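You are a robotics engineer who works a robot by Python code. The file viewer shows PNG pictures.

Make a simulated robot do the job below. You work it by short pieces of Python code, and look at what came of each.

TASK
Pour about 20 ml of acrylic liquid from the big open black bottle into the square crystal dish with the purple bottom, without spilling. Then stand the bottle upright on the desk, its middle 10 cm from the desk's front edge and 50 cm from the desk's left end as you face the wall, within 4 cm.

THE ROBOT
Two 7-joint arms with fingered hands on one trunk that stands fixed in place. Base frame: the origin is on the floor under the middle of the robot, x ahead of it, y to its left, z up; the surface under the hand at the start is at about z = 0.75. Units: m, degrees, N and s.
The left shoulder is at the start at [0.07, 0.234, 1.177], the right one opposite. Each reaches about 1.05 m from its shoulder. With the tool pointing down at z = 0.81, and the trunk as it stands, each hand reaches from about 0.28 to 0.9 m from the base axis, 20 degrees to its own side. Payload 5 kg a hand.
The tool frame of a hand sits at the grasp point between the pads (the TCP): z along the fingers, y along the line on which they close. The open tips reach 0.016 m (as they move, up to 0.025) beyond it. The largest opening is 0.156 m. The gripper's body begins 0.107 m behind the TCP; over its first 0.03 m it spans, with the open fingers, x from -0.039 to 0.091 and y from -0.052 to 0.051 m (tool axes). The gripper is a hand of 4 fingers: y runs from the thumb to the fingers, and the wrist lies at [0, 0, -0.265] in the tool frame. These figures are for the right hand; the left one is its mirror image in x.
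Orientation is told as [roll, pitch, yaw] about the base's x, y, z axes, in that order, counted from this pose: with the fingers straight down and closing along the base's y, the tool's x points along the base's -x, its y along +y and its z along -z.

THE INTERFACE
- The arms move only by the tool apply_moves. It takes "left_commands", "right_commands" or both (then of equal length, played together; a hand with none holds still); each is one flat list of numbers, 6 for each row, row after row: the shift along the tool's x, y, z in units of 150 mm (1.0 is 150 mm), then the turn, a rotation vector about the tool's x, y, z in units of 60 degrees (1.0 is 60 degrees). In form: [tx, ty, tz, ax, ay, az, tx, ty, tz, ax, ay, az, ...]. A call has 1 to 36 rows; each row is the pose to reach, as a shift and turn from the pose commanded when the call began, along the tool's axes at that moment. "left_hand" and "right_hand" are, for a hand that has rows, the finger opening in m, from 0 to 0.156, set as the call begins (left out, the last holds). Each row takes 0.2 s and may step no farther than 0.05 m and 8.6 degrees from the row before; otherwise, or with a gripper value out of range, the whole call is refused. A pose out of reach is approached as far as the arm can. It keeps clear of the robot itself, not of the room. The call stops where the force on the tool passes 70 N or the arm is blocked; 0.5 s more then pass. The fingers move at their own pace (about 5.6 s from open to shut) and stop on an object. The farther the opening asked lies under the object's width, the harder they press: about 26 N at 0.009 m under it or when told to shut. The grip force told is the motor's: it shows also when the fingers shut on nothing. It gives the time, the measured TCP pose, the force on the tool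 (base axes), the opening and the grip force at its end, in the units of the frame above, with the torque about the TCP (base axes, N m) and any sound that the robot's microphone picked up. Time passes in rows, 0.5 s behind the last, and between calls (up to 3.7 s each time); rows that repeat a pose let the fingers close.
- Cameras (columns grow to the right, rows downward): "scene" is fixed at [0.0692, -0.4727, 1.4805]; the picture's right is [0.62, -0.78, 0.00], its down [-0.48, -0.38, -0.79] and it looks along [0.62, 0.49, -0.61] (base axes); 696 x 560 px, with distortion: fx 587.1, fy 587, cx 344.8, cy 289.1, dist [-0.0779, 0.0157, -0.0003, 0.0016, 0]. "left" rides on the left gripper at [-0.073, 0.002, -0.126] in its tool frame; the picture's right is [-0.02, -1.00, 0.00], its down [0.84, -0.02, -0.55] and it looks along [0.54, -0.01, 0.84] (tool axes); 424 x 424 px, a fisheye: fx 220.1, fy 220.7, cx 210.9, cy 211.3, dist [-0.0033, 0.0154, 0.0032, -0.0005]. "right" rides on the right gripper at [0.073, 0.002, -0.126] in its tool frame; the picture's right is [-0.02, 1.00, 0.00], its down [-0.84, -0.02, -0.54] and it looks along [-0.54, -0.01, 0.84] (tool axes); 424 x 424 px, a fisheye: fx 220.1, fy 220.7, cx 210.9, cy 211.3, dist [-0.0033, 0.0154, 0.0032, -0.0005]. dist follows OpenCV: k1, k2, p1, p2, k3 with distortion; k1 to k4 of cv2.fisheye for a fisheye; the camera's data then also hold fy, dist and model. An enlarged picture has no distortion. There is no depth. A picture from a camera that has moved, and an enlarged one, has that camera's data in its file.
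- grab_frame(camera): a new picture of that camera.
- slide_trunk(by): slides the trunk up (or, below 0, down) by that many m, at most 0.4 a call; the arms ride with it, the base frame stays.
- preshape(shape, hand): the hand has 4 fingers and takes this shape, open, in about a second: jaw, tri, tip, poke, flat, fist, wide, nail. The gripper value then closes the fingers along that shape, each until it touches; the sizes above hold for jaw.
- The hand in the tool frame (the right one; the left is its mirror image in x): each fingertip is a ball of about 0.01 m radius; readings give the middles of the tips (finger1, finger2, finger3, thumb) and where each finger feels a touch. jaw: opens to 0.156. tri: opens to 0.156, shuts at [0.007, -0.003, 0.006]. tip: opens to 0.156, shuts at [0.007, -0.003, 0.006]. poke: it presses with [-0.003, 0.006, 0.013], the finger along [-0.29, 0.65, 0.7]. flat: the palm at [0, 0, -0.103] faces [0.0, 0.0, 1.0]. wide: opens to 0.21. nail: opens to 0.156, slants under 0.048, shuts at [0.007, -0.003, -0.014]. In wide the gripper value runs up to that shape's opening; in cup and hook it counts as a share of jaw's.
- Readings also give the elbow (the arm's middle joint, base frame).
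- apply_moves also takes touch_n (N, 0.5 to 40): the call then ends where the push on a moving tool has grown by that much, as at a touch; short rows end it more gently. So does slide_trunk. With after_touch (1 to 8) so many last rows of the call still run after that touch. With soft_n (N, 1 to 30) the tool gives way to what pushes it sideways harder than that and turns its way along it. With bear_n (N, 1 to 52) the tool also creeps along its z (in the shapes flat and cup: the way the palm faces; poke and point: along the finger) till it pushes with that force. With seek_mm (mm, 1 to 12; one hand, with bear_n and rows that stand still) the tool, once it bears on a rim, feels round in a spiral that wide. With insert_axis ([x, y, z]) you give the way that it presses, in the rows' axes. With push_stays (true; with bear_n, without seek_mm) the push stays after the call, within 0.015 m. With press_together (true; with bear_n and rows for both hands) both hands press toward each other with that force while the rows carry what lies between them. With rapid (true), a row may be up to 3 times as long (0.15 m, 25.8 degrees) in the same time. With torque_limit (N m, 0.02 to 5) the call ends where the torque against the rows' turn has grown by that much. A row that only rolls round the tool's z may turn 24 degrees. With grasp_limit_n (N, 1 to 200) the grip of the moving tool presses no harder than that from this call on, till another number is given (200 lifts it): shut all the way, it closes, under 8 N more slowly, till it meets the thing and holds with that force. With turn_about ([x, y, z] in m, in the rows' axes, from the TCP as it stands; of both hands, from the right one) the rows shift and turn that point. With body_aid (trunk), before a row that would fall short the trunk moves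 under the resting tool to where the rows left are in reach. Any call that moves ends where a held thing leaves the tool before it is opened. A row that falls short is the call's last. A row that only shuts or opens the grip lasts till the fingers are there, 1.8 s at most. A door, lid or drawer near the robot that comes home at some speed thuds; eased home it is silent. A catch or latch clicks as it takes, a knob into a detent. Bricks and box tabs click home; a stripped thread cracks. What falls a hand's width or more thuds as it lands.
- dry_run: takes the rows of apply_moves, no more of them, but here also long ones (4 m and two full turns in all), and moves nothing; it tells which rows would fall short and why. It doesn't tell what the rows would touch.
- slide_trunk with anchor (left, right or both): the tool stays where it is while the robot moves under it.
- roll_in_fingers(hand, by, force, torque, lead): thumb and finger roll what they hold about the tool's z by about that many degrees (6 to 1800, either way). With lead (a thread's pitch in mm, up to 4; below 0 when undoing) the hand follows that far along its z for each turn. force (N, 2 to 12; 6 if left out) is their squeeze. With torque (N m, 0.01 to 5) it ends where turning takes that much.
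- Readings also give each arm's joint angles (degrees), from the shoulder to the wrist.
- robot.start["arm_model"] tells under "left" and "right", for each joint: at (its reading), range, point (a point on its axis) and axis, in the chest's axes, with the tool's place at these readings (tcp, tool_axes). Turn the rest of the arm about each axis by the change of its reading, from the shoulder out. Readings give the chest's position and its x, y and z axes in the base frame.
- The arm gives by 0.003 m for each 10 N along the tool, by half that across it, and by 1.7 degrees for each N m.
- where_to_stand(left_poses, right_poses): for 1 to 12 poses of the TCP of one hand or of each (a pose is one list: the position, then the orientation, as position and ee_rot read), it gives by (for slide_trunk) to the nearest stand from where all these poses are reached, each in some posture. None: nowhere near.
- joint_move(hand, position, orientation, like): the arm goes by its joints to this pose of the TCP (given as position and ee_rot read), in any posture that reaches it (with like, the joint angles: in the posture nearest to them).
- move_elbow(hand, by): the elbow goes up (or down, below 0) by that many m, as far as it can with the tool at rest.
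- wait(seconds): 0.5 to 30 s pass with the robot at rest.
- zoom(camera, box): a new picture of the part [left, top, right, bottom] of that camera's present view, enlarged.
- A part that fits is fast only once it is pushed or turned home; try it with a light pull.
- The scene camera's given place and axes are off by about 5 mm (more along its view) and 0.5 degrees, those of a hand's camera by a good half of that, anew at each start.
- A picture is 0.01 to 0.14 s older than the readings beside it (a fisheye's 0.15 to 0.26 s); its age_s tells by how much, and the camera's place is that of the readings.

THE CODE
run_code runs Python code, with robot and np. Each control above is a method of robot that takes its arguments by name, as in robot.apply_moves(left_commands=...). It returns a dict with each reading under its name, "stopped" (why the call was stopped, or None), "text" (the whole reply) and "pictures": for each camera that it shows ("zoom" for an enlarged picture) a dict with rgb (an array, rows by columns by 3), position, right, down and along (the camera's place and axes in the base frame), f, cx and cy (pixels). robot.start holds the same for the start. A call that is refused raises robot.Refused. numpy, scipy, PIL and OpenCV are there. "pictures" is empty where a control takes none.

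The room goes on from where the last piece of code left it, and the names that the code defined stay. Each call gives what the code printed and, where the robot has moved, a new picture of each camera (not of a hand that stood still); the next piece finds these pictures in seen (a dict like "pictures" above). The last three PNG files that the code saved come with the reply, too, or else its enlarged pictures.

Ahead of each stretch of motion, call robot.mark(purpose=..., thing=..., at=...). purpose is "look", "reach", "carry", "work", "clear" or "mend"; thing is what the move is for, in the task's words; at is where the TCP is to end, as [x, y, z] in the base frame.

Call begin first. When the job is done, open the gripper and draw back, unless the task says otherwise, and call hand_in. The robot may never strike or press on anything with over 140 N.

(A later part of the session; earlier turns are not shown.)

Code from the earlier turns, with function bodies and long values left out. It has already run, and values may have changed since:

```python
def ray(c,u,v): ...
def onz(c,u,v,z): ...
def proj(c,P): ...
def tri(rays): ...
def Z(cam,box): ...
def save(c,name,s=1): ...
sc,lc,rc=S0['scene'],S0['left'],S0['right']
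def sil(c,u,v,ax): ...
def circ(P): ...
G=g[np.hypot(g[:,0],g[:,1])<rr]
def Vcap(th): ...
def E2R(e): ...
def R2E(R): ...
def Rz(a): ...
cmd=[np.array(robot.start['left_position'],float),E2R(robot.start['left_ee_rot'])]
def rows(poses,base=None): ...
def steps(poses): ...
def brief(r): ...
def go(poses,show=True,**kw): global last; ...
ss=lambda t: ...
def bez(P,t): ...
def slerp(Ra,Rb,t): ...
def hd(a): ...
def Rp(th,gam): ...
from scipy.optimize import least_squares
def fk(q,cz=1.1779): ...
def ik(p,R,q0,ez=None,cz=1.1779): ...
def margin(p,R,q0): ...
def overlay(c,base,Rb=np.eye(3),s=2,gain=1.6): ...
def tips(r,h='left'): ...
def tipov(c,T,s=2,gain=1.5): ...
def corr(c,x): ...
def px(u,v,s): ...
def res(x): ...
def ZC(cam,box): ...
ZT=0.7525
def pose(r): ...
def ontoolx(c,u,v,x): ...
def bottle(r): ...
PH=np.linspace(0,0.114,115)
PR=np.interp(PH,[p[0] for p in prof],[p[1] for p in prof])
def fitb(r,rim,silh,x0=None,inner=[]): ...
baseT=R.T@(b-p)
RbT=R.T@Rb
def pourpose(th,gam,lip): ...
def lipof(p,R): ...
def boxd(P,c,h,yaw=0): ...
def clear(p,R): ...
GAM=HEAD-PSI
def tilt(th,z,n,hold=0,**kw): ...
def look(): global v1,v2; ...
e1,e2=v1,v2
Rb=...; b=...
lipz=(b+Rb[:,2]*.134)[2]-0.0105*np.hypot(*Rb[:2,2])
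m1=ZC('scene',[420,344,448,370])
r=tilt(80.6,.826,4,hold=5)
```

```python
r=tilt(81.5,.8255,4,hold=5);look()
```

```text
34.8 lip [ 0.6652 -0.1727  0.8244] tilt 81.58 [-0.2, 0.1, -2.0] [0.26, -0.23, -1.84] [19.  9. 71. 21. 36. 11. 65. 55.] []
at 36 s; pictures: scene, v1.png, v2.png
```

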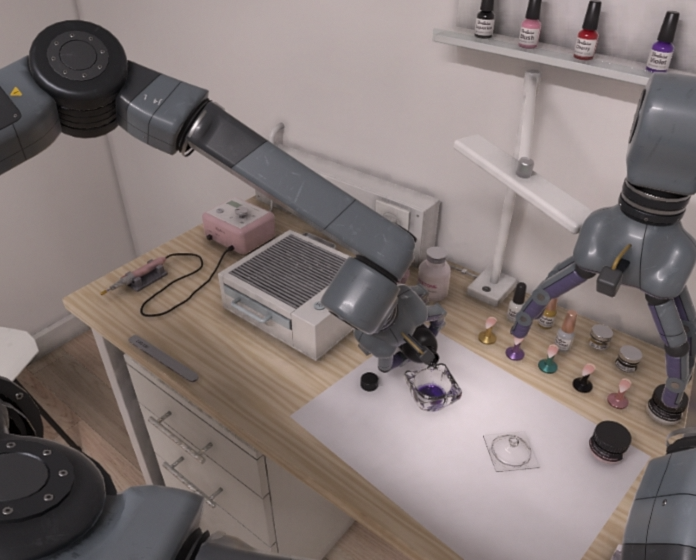

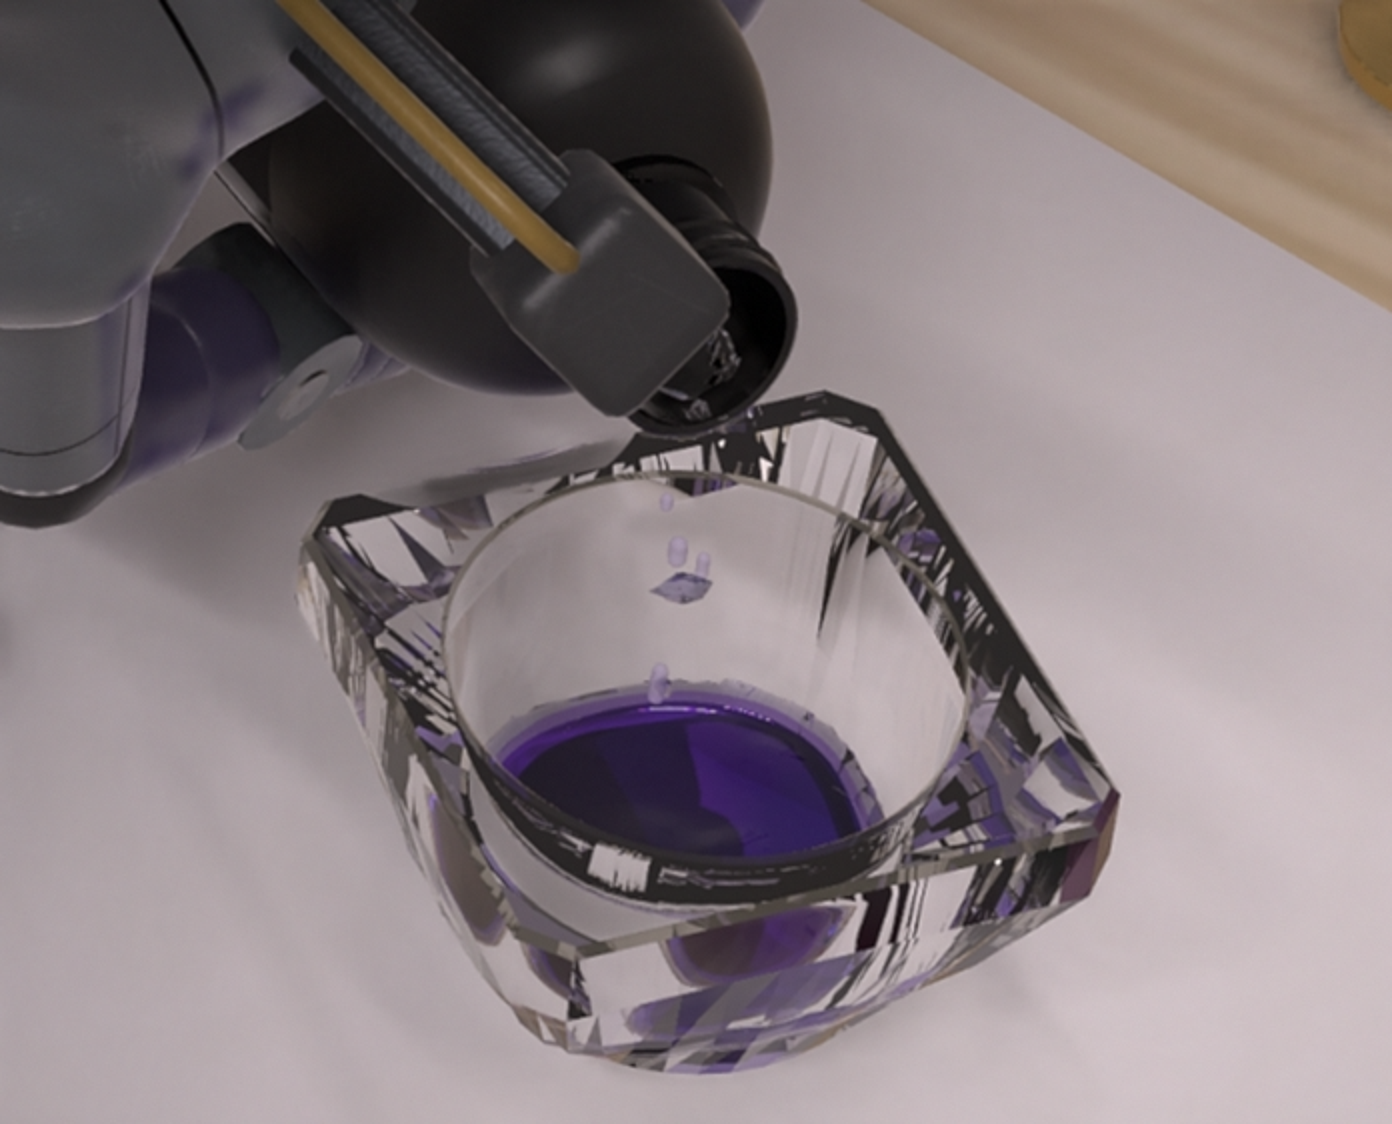

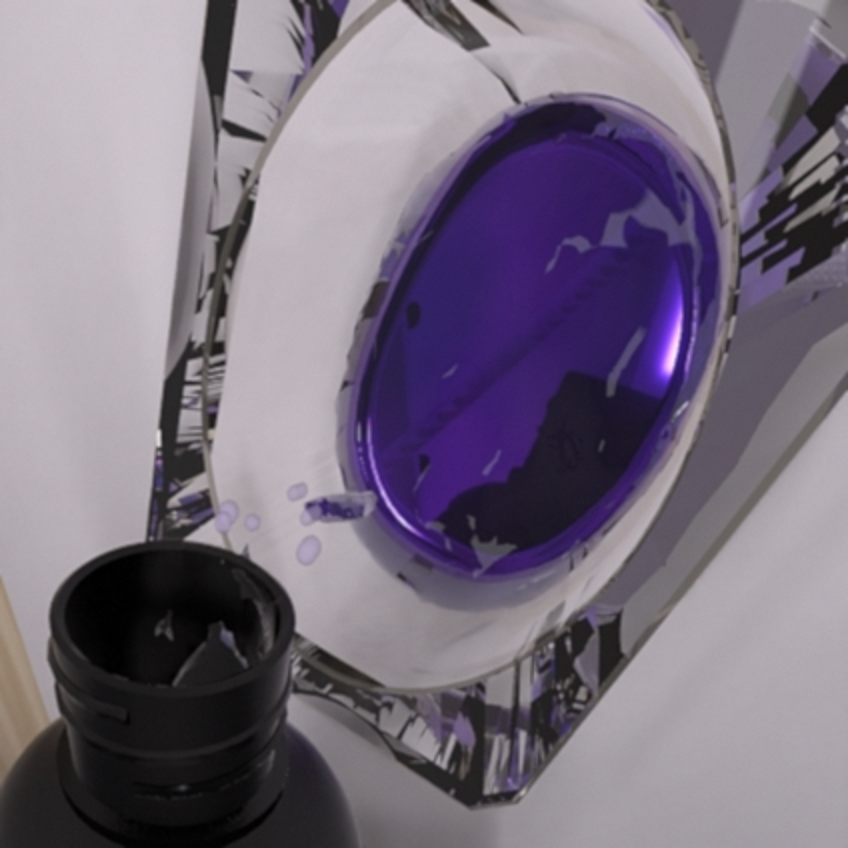

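```python
def ringfit(obs,c0=None,fixc=False):
    def f(x):
        out=[]
        for c,pts,off in obs:
            for u,v in pts: out.append((np.linalg.norm(onz(c,*px(u,v,2),x[2])[:2]-off-x[:2])-x[3])*1000)
        if fixc: out+=list((x[:2]-c0)*1e5)
        return np.array(out)
    s=least_squares(f,[.664,-.178,.77,.025],x_scale=.001);return s.x,np.std(s.fun).round(2)
z2_=np.zeros(2)
rimS=[(444,640),(470,553),(550,490),(670,470),(780,490),(880,545),(950,625),(968,700),(940,775),(870,830),(740,858),(620,838),(520,785),(465,720)]
rimL=[(540,51),(640,85),(705,185),(725,320),(700,440),(640,560),(540,665),(420,701),(330,675),(240,520),(237,420),(270,280),(340,155),(440,78)]
print('rim both',ringfit([(e1,rimS,z2_),(e2,rimL,z2_)]))
for z in (.791,.793,.795): print(z,circ([onz(e1,*px(u,v,2),z) for u,v in rimS]),circ([onz(e2,*px(u,v,2),z) for u,v in rimL]))
xr=ringfit([(e1,rimS,z2_),(e2,rimL,z2_)])[0]
dS=[(507,768),(560,733),(620,717),(680,713),(750,722),(810,757),(845,800),(856,832)]
dL=[(565,212),(630,235),(680,300),(690,370),(670,460),(610,550),(550,595),(495,608),(430,585),(385,535),(370,470),(385,395),(430,305),(490,240)]
lS=[(497,755),(560,717),(620,702),(690,698),(760,710),(820,748),(855,795),(867,825)]
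lL=[(570,201),(640,228),(688,295),(697,370),(677,462),(615,556),(553,603),(495,615),(425,592),(378,540),(360,470),(377,390),(422,298),(485,230)]
for n,a_,b_ in (('dark',dS,dL),('light',lS,lL)):
    print(n,ringfit([(e1,a_,z2_),(e2,b_,z2_)]),ringfit([(e1,a_,z2_),(e2,b_,z2_)],xr[:2],True))
qS=[(485,742),(520,715),(580,692),(640,681),(720,679),(770,692),(815,715),(860,765),(884,812)]
qL=[(560,93),(500,110),(440,160),(400,225),(365,300),(342,390),(338,460),(362,540),(405,585),(470,610),(540,595)]
print('liq',ringfit([(v1,qS,z2_),(v2,qL,z2_)],xr[:2],True))
```

```text
rim both (array([ 0.6646, -0.1782,  0.7933,  0.0298]), np.float64(0.42))
0.791 (array([ 0.6664, -0.1769]), 0.03, 0.00041) (array([ 0.6657, -0.1786]), 0.0303, 0.00023)
0.793 (array([ 0.6647, -0.1778]), 0.0299, 0.00041) (array([ 0.6649, -0.1785]), 0.0298, 0.00023)
0.795 (array([ 0.663 , -0.1786]), 0.0298, 0.00041) (array([ 0.6641, -0.1785]), 0.0292, 0.00023)
dark (array([ 0.6643, -0.1782,  0.7611,  0.0226]), np.float64(0.53)) (array([ 0.6646, -0.1782,  0.7605,  0.0228]), np.float64(0.52))
light (array([ 0.6642, -0.1781,  0.7627,  0.0236]), np.float64(0.59)) (array([ 0.6646, -0.1782,  0.7619,  0.0238]), np.float64(0.6))
liq (array([ 0.6646, -0.1782,  0.7638,  0.0255]), np.float64(0.89))
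at 36 s; pictures: none, as the robot has not moved
```

```python
hist=[(35.3,v1,v2)]
r=tilt(82.0,.8255,3);look();hist.append((r['clock']+.5,v1,v2))
```

```text
40.8 lip [ 0.6655 -0.1749  0.8254] tilt 82.02 [-0.4, 0.1, -1.7] None [19.  9. 71. 21. 37. 11. 65. 56.] []
at 41 s; pictures: scene, v1.png, v2.png
```

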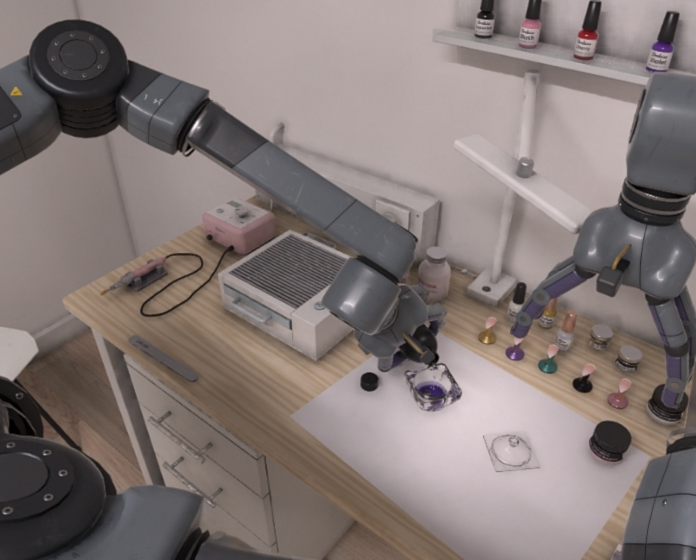

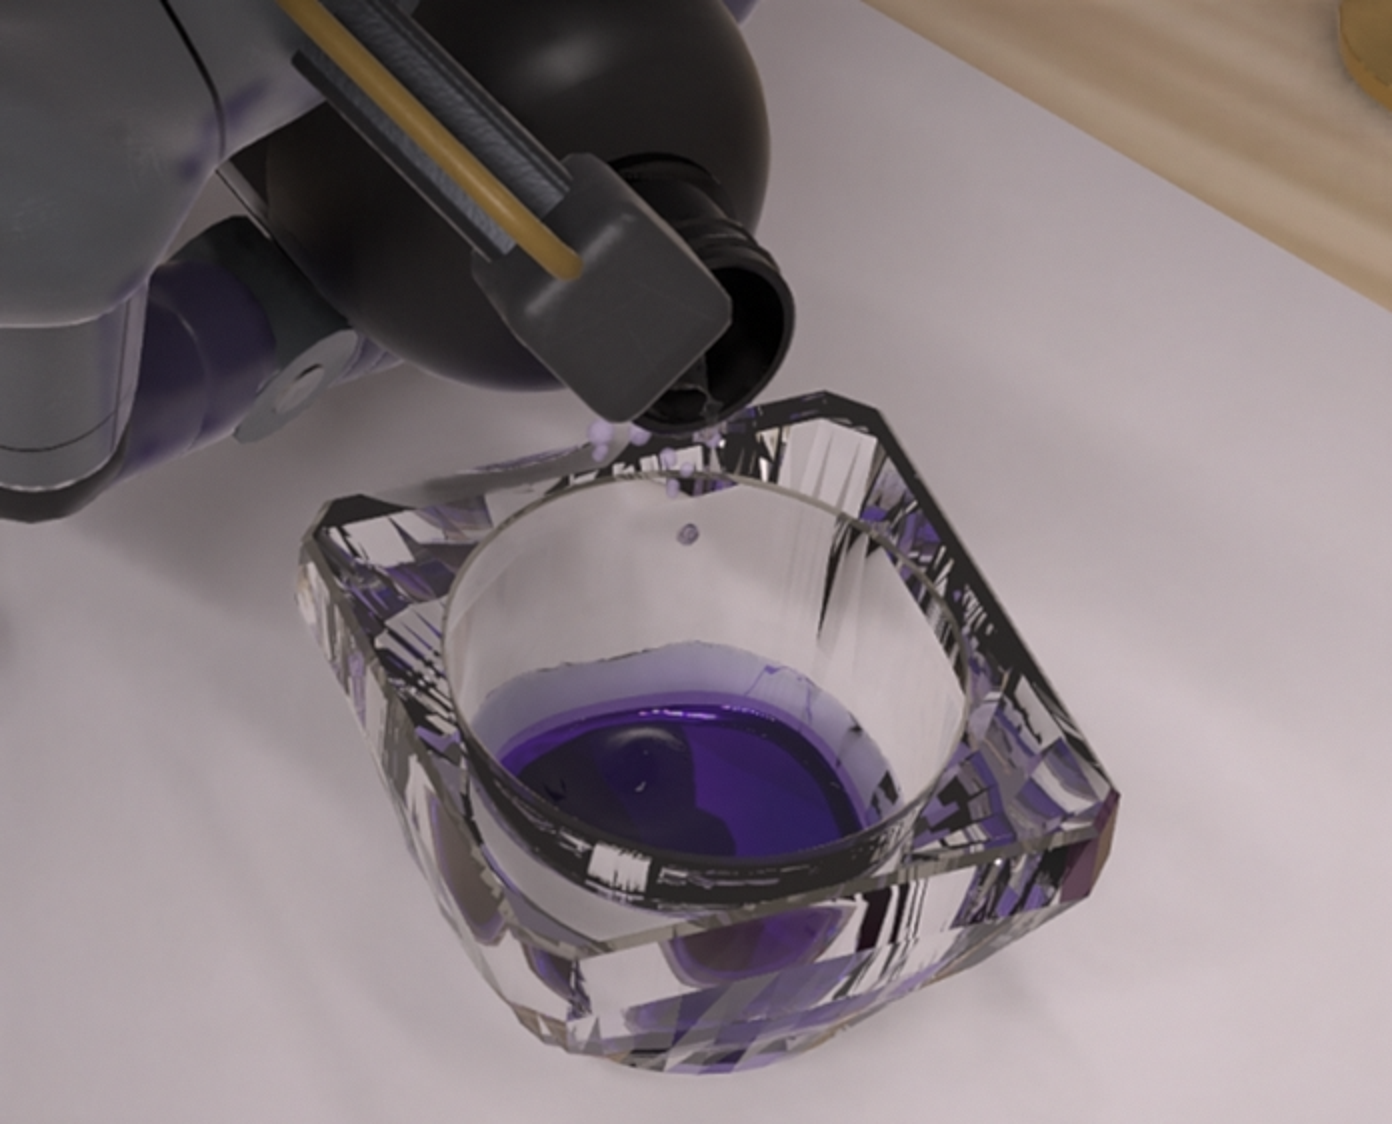

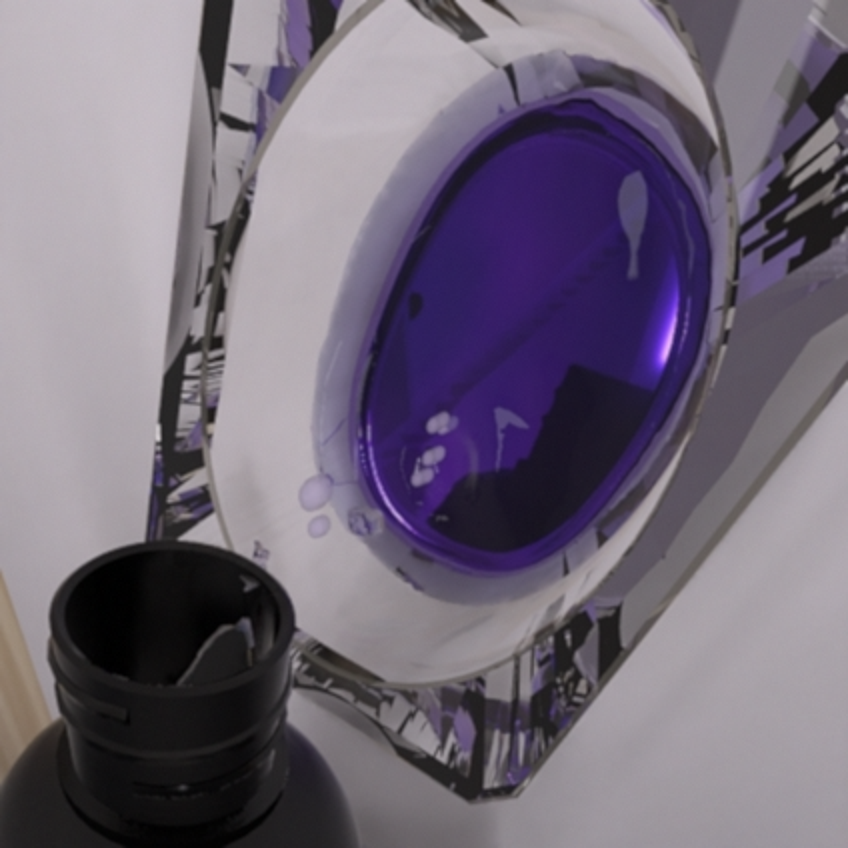

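```python
qS=[(466,722),(495,688),(540,669),(590,661),(640,652),(690,641),(740,649),(790,666),(830,697),(865,735),(890,770),(903,805)]
qL=[(565,53),(503,66),(445,110),(385,190),(345,280),(318,370),(317,450),(350,535),(410,588),(480,604),(560,580),(615,530),(690,440),(718,150),(680,95),(630,65)]
print('liq',ringfit([(v1,qS,z2_),(v2,qL,z2_)],xr[:2],True),ringfit([(v1,qS,z2_),(v2,qL,z2_)]),ringfit([(v1,qS,z2_)],xr[:2],True))
rl=[(380,3),(300,85),(245,190),(212,320),(207,440),(228,540),(330,665),(420,685),(530,650),(620,565),(690,440),(728,320),(735,210),(715,105),(660,5)]
print(circ([onz(v2,*px(u,v,2),xr[2]) for u,v in rl]))
for z in (.766,.768,.77): print(z,circ([onz(v2,*px(u,v,2),z) for u,v in qL]),np.mean([np.linalg.norm(onz(v1,*px(u,v,2),z)[:2]-xr[:2]) for u,v in qS]))
```

```text
liq (array([ 0.6646, -0.1782,  0.7695,  0.0254]), np.float64(1.05)) (array([ 0.6659, -0.1768,  0.7666,  0.0263]), np.float64(0.67)) (array([ 0.6646, -0.1782,  0.7683,  0.0263]), np.float64(0.97))
(array([ 0.6645, -0.1768]), 0.0292, 0.00013)
0.766 (array([ 0.6662, -0.1768]), 0.0264, 0.00042) 0.027948404217391903
0.768 (array([ 0.6654, -0.1768]), 0.0259, 0.00041) 0.02653347938219495
0.77 (array([ 0.6646, -0.1769]), 0.0255, 0.0004) 0.02517681714460472
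at 41 s; pictures: none, as the robot has not moved
```

```python
r=tilt(74,.837,5);look();hist.append((r['clock']+.5,v1,v2))
```

```text
46.8 lip [ 0.6665 -0.1733  0.8361] tilt 73.98 [-0.5, 0.1, -1.9] None [22.  6. 71. 25. 31. 16. 66. 57.] []
at 47 s; pictures: scene, left, v1.png, v2.png
```

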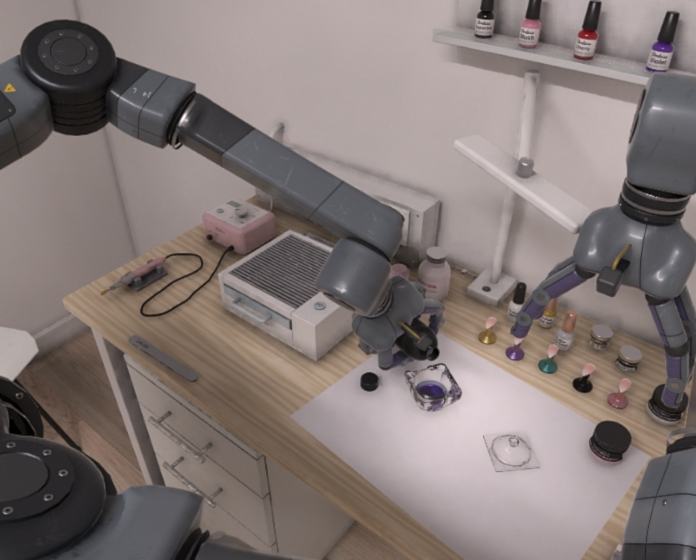

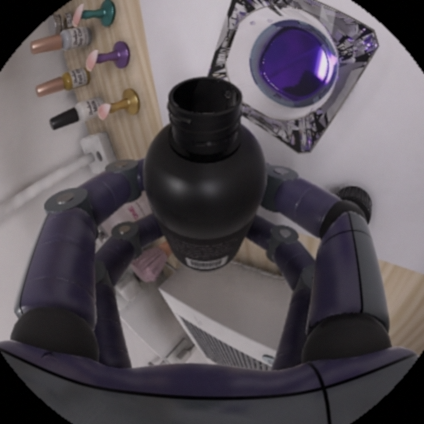

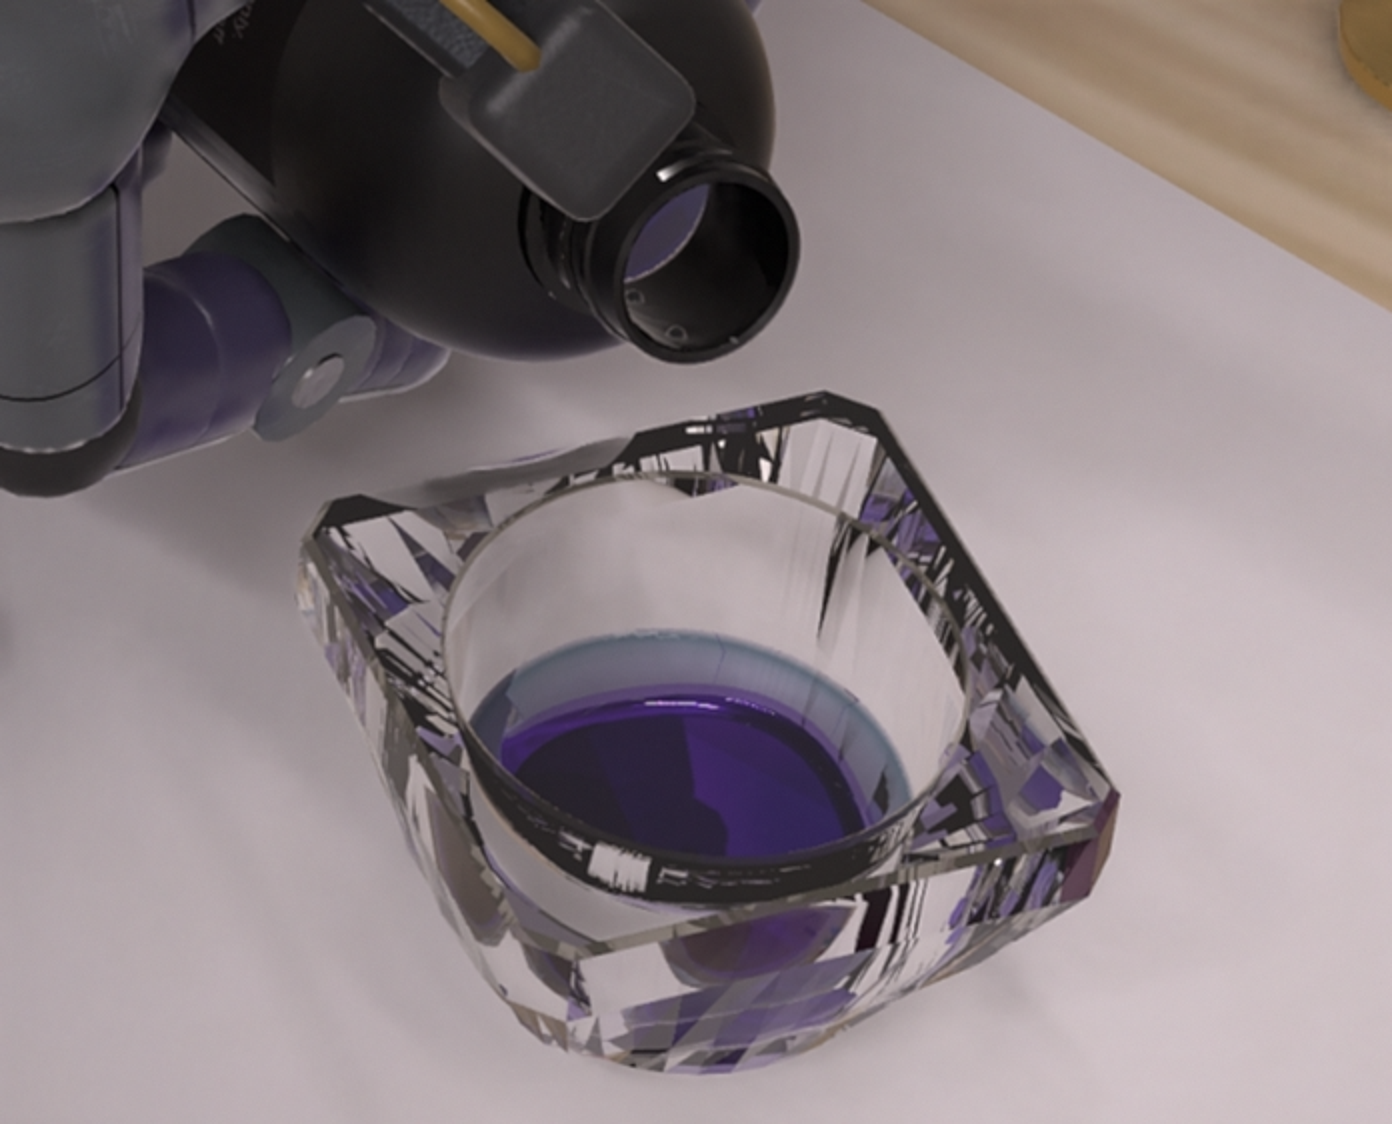

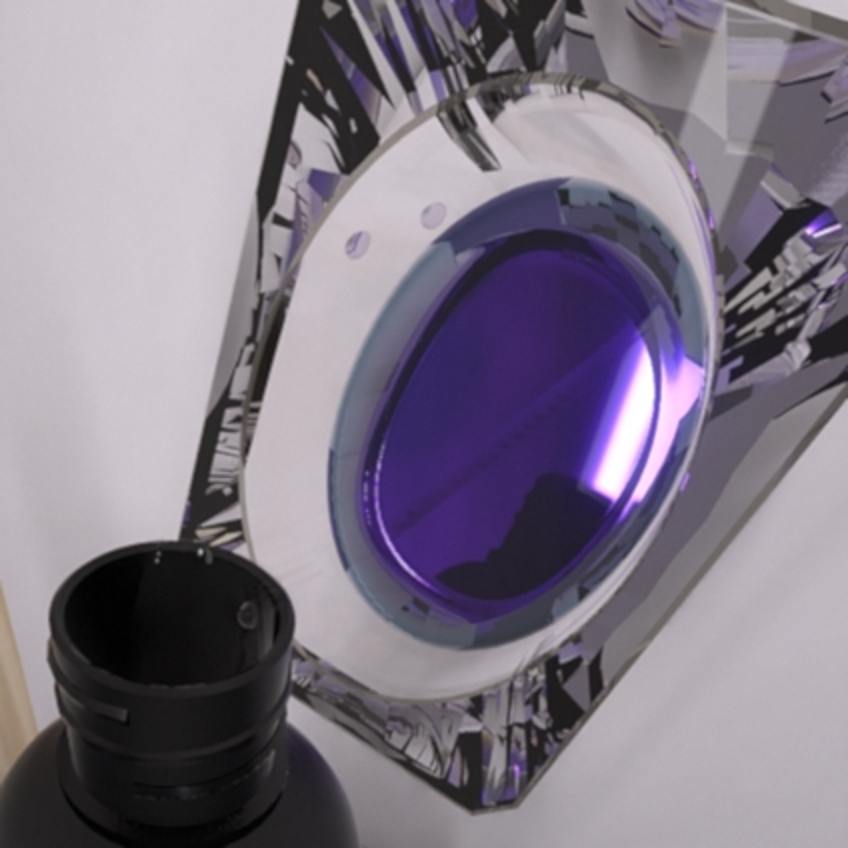

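```python
qS=[(468,722),(490,690),(530,660),(580,639),(640,629),(700,631),(760,646),(810,669),(860,706),(895,750),(911,798)]
qL=[(570,177),(500,198),(440,240),(390,300),(350,380),(330,460),(330,520),(350,590),(400,635),(455,649),(520,638),(580,603),(640,535),(685,450),(703,370),(697,295),(670,230),(625,190)]
rl=[(545,78),(480,88),(410,128),(345,185),(290,270),(255,370),(243,470),(250,550),(330,675),(420,701),(520,678),(600,615),(660,535),(705,430),(721,330),(712,240),(680,160),(625,100)]
cr=circ([onz(v2,*px(u,v,2),xr[2]) for u,v in rl]);print('rim',cr)
off=cr[0]-xr[:2]
for fit in (ringfit([(v1,qS,z2_),(v2,qL,off)],xr[:2],True),ringfit([(v1,qS,z2_),(v2,qL,off)]),ringfit([(v1,qS,z2_)],xr[:2],True)):
    z,rr_=fit[0][2:]; r0=.0232
    print(fit,[round(np.pi*(z-zf)*(r0*r0+r0*rr_+rr_*rr_)/3*1e6,1) for zf in (.7595,.7605,.7615)])
k1=ZC('scene',[375,335,500,440]);save(k1,'k1.png',2)
k2=ZC('left',[230,0,424,170]);save(k2,'k2.png',2)
k3=ZC('right',[300,126,352,172]);save(k3,'k3.png',2)
```

```text
rim (array([ 0.6648, -0.1774]), 0.03, 0.00016)
(array([ 0.6646, -0.1782,  0.7707,  0.0265]), np.float64(0.39)) [np.float64(21.8), np.float64(19.9), np.float64(17.9)]
(array([ 0.6648, -0.1779,  0.7703,  0.0266]), np.float64(0.36)) [np.float64(21.1), np.float64(19.1), np.float64(17.2)]
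(array([ 0.6646, -0.1782,  0.7706,  0.0265]), np.float64(0.36)) [np.float64(21.5), np.float64(19.6), np.float64(17.6)]
at 48 s; pictures: k1.png, k2.png, k3.png
```

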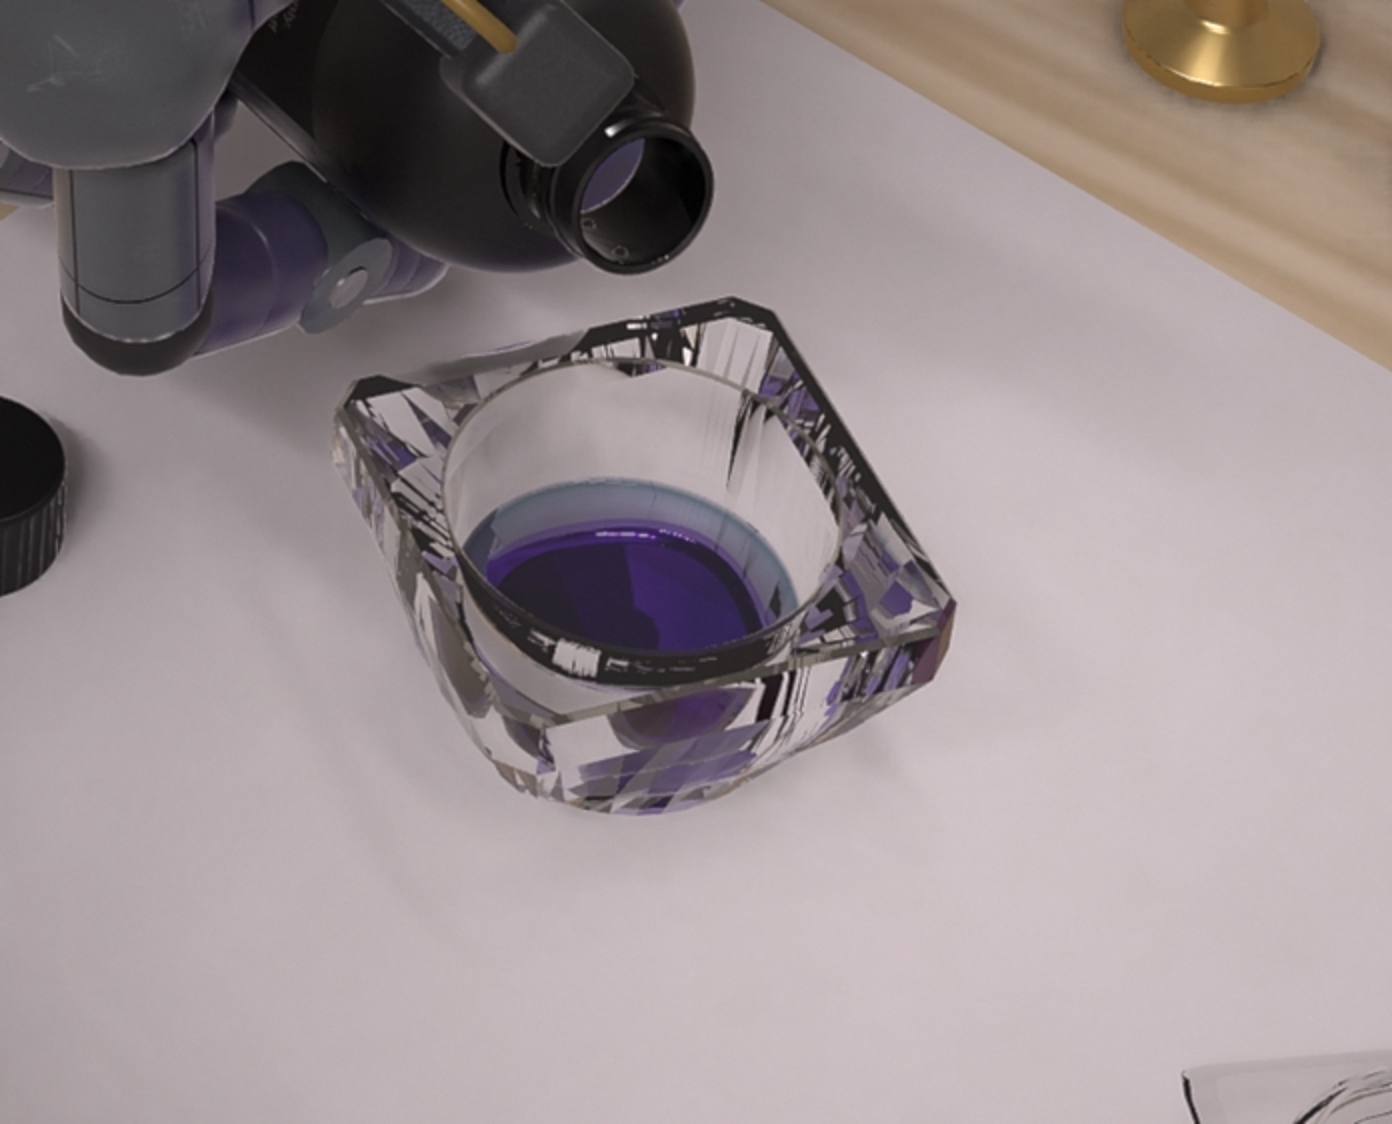

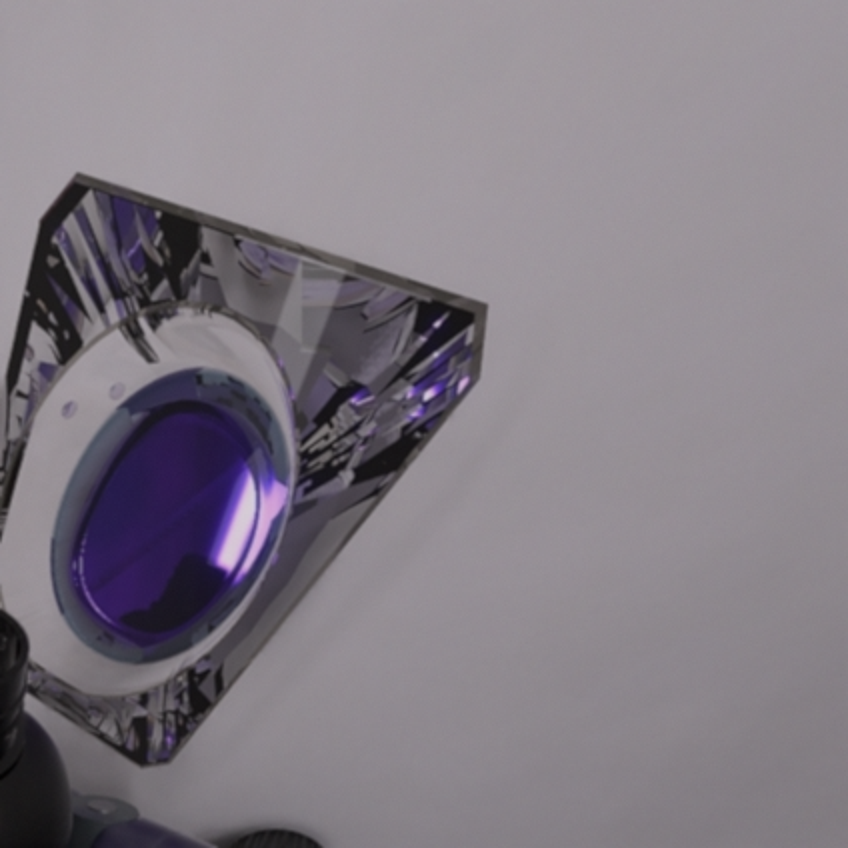

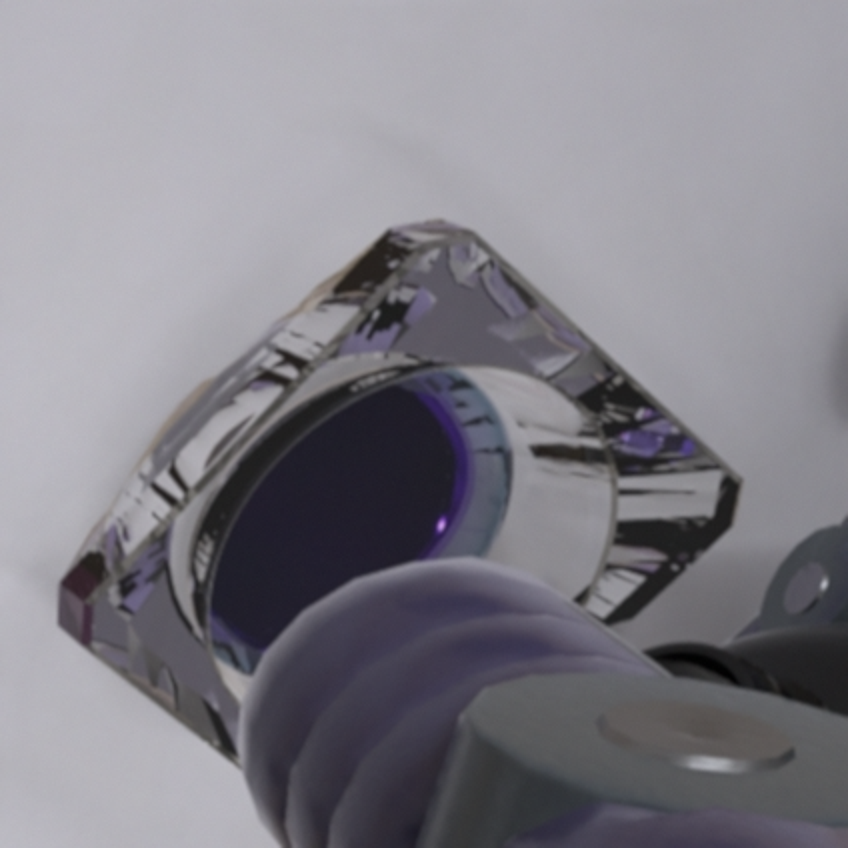

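```python
TG=np.array([0.529,0.045]);YS=10
Rs=Rz(YS)@RbT.T; ps=np.r_[TG,ZT]-Rs@baseT
p0=cmd[0].copy();pe=ps+[0,0,.010]
N=30;path3=[]
for t in np.arange(1,N+1)/N:
    u=ss(t/0.8); w=ss(t)
    R_=pourpose(74*(1-u),GAM+(YS-GAM)*ss(t/0.9),[0,0,0])[1]
    p_=bez([p0,p0+[0,0.005,.05],[.60,-.09,.865],[pe[0],pe[1]-.01,.86],pe],w)
    path3.append((p_,R_))
C=np.array([clear(*pp) for pp in path3]);print(C.min(0),C[:,1],C[:,2],C[:,6],steps(path3),ps)
ex=[(ps,Rs),(ps-.075*Rs[:,2],Rs),(ps-.10*Rs[:,2]+[0,0,.04],Rs)]
d=robot.dry_run(left_commands=rows(path3+ex))['text'];print(d)
if d.startswith('every') and C.min()>=5 and C[:,2].min()>12 and steps(path3)[1]<8.5:
    robot.mark(purpose='carry',thing='big open black bottle',at=[float(x) for x in ps])
    r=go(path3)
    u,v=proj(sc,ps+[0,0,.02])[0]
    h1=ZC('scene',[int(u-60),int(v-55),int(u+60),int(v+55)]); h2=ZC('left',[110,40,310,300])
    save(overlay(h1,*bottle(r)),'h1.png');save(overlay(h2,*bottle(r)),'h2.png');print(bottle(r))
```

```text
[19.  5. 11. 26. 10. 17. 26. 39.] [  5.   5.   6.   8.  11.  14.  17.  20.  25.  30.  35.  41.  49.  58.  68.  80.  92. 104. 115. 126. 136. 144. 151. 155. 158. 160. 160. 160. 160. 160.] [71. 73. 74. 77. 80. 84. 81. 77. 72. 67. 60. 52. 43. 33. 23. 13. 11. 18. 24. 28. 33. 37. 42. 40. 39. 38. 38. 38. 38. 38.] [66. 66. 65. 65. 64. 63. 62. 61. 59. 56. 52. 48. 42. 36. 30. 27. 26. 28. 31. 35. 39. 44. 48. 51. 53. 54. 54. 55. 55. 55.] (np.float64(0.016977586678913775), np.float64(6.862329525661244)) [0.5381 0.0476 0.7987]
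every row is in reach
left fingertips at the last pose, as now bent (base frame): [[0.463, 0.062, 0.905], [0.441, 0.065, 0.866], [0.453, -0.004, 0.866], [0.472, 0.007, 0.905]]
at 48 s; pictures: scene
```

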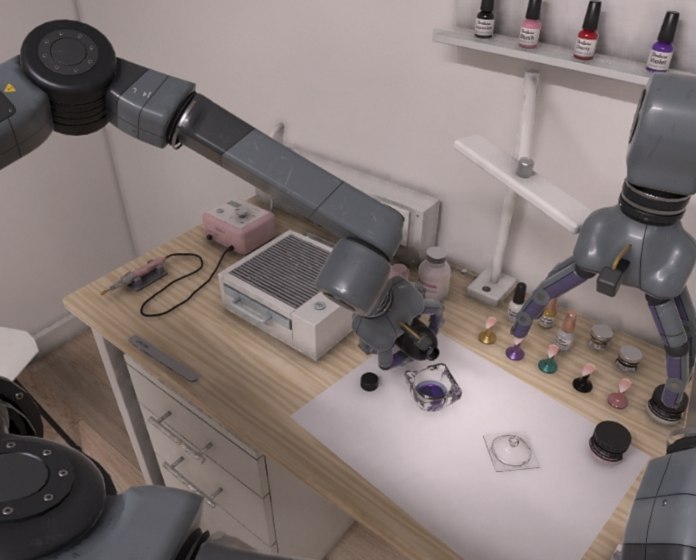

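```python
N=28;path3=[]
for t in np.arange(1,N+1)/N:
    u=ss(t/0.8); w=ss(t)
    R_=pourpose(74*(1-u),GAM+(YS-GAM)*ss(t/0.9),[0,0,0])[1]
    p_=bez([p0,p0+[0,0.005,.055],[.575,-.115,.875],[pe[0]-.01,pe[1]-.02,.865],pe],w)
    path3.append((p_,R_))
C=np.array([clear(*pp) for pp in path3]);print(C.min(0),C[:,1],steps(path3))
d=robot.dry_run(left_commands=rows(path3+ex))['text'];print(d)
if d.startswith('every') and C.min()>=5 and C[:,2].min()>12 and steps(path3)[1]<8.5:
    robot.mark(purpose='carry',thing='big open black bottle',at=[float(x) for x in ps])
    r=go(path3)
    u,v=proj(sc,ps+[0,0,.02])[0]
    h1=ZC('scene',[int(u-60),int(v-55),int(u+60),int(v+55)]); h2=ZC('left',[110,40,310,300])
    save(overlay(h1,*bottle(r)),'h1.png');save(overlay(h2,*bottle(r)),'h2.png');print(bottle(r))
```

```text
[19.  5. 29. 26. 10. 17. 43. 44.] [  5.   6.   7.   9.  12.  15.  19.  24.  31.  38.  45.  54.  64.  75.  86.  98. 109. 121. 131. 140. 148. 153. 157. 159. 160. 160. 160. 160.] (np.float64(0.018241237716665838), np.float64(7.346526687805391))
every row is in reach
left fingertips at the last pose, as now bent (base frame): [[0.463, 0.062, 0.905], [0.441, 0.065, 0.866], [0.453, -0.004, 0.866], [0.472, 0.007, 0.905]]
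stopped None
clock: 53.5
left_position: [0.537, 0.0474, 0.808]
left_ee_rot: [-0.4, -59.9, 10.2]
left_force: [-0.2, -0.4, -1.3]
left_ft_torque: [0.03, 0.0, -0.01]
left_opening: 0.0427
left_grasp_force: 8.6
left_shape: jaw
left_fingertips: [[-0.022, 0.027, 0.0052], [0.022, 0.0344, 0.0074], [0.0218, -0.035, 0.0078], [-0.0218, -0.0286, 0.0048]]
left_touch: [[-0.0206, 0.021, 0.0024], [0.0222, 0.0287, 0.005], [0.0222, -0.028, 0.0076], [-0.0202, -0.0234, -0.0019]]
left_joint angles: [96.3, 21.2, -123.1, 124.3, -155.5, 94.4, 37.0]
left_elbow: [0.407, 0.3366, 1.1948]
left joints allow a turn about the tool's z of: [160.0, -140.0]
trunk travel left (down, up): [-0.563, 0.377]
chest position: [0.0009, -0.0006, 1.178]
(array([0.5278, 0.0448, 0.7619]), array([[ 0.9855, -0.1695,  0.0026],
       [ 0.1695,  0.9855,  0.0007],
       [-0.0026, -0.0003,  1.    ]]))
at 54 s; pictures: scene, left, h1.png, h2.png
```

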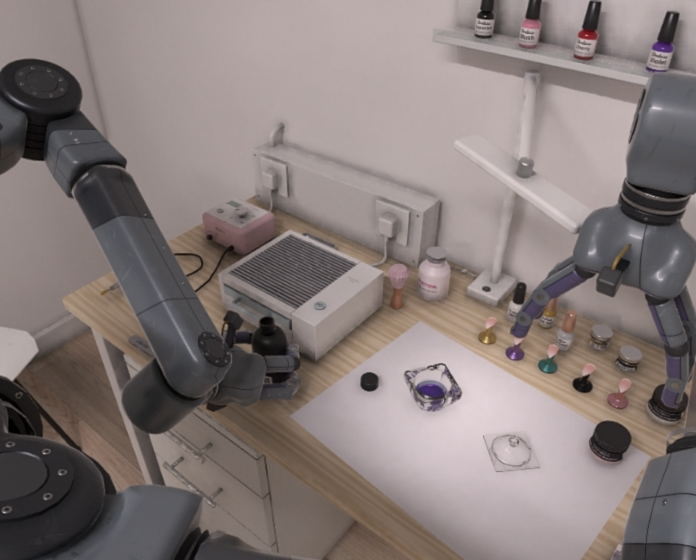

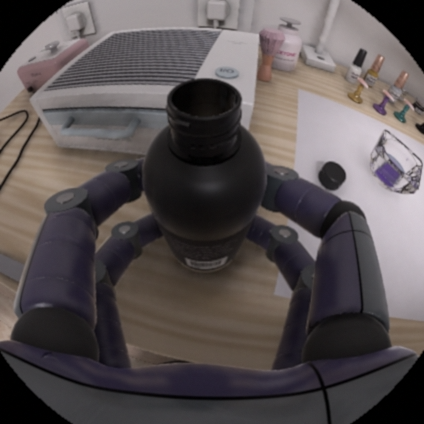

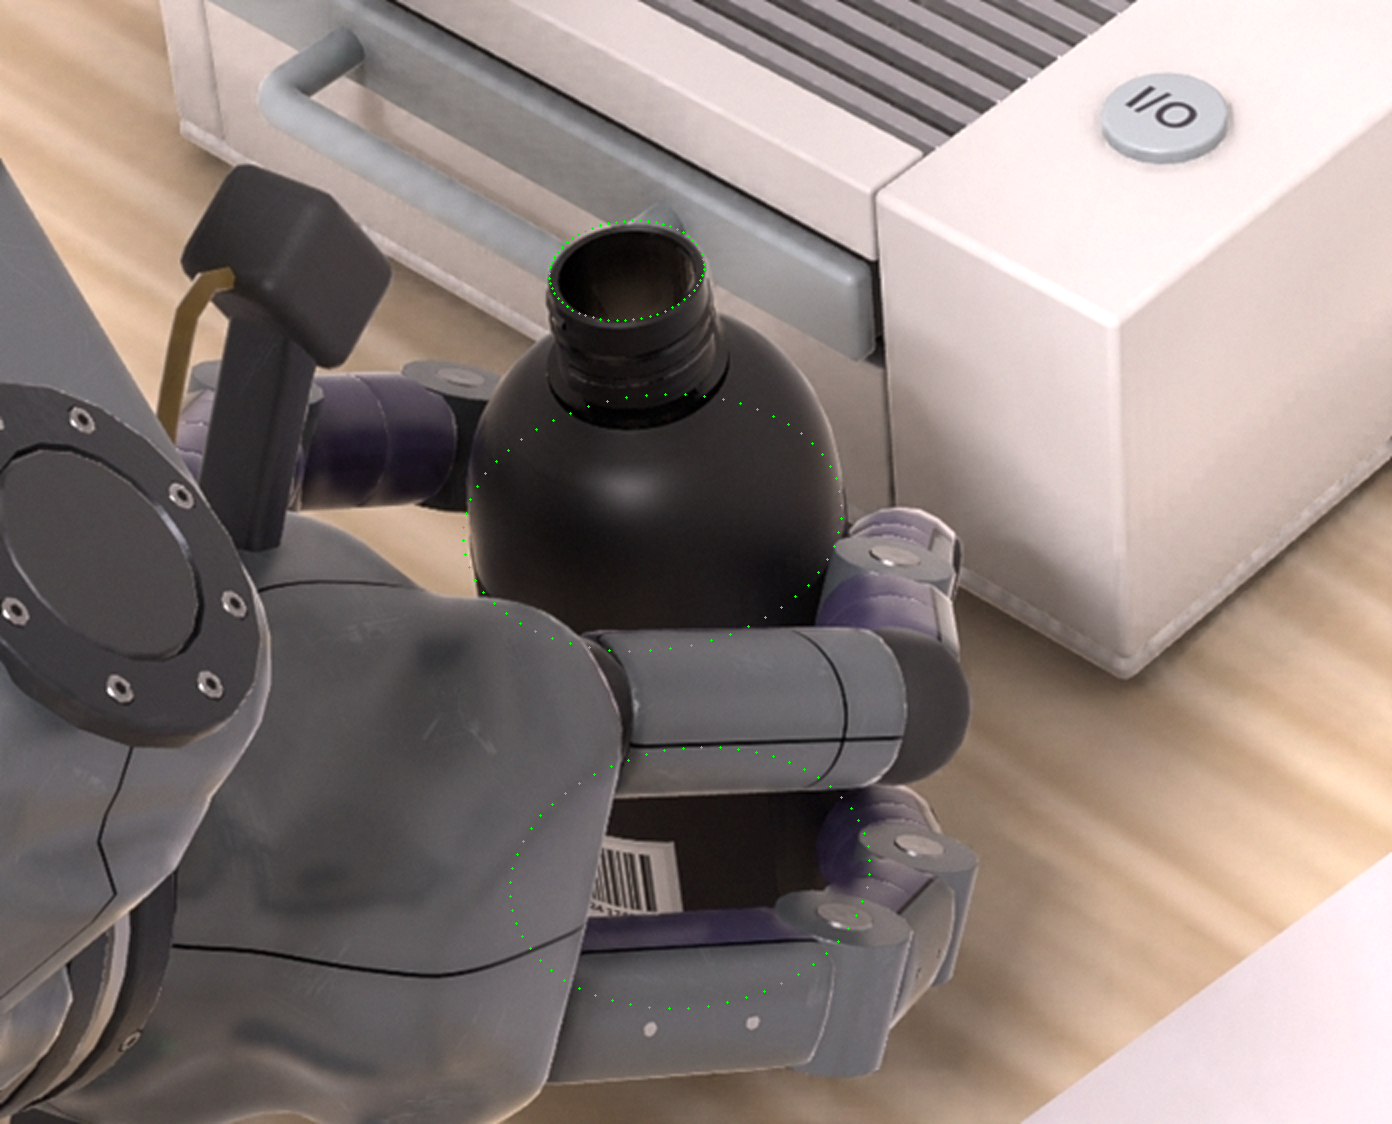

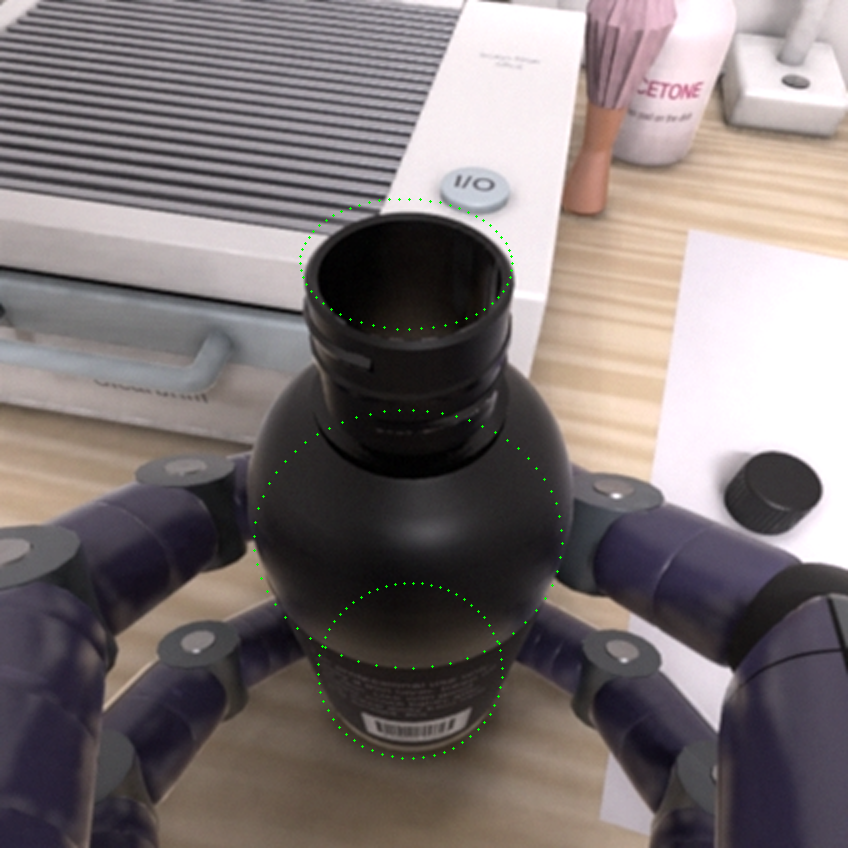

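```python
r=go([(pe+[0,0,-dz],Rs) for dz in (.003,.006,.008,.010,.012,.014,.016)],touch_n=2.5)
print(bottle(r)[0])
```

```text
stopped stopped in row 6 (left hand): the force on the tool changed by as much as was asked; the commanded pose now lies on the row's line, as far along as the tool got
clock: 55.1
left_position: [0.5379, 0.0456, 0.8006]
left_ee_rot: [-0.3, -59.9, 10.2]
left_force: [0.1, 0.2, -1.5]
left_ft_torque: [0.01, 0.02, -0.01]
left_opening: 0.0425
left_grasp_force: 8.0
left_shape: jaw
left_fingertips: [[-0.022, 0.027, 0.0052], [0.022, 0.0344, 0.0074], [0.0218, -0.035, 0.0078], [-0.023, -0.0286, 0.005]]
left_touch: [[-0.0197, 0.021, 0.0015], [0.0214, 0.0286, 0.0059], [0.0221, -0.0274, 0.0069], [-0.0197, -0.0227, -0.0017]]
left_joint angles: [95.4, 20.8, -123.6, 123.5, -156.2, 94.3, 37.4]
left_elbow: [0.4073, 0.3313, 1.1918]
left joints allow a turn about the tool's z of: [160.0, -140.0]
trunk travel left (down, up): [-0.563, 0.377]
chest position: [0.0009, -0.0007, 1.178]
stopped in row 6 (left hand): the force on the tool changed by as much as was asked; the commanded pose now lies on the row's line, as far along as the tool got
[0.5287 0.0431 0.7545]
at 55 s; pictures: scene, left
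```

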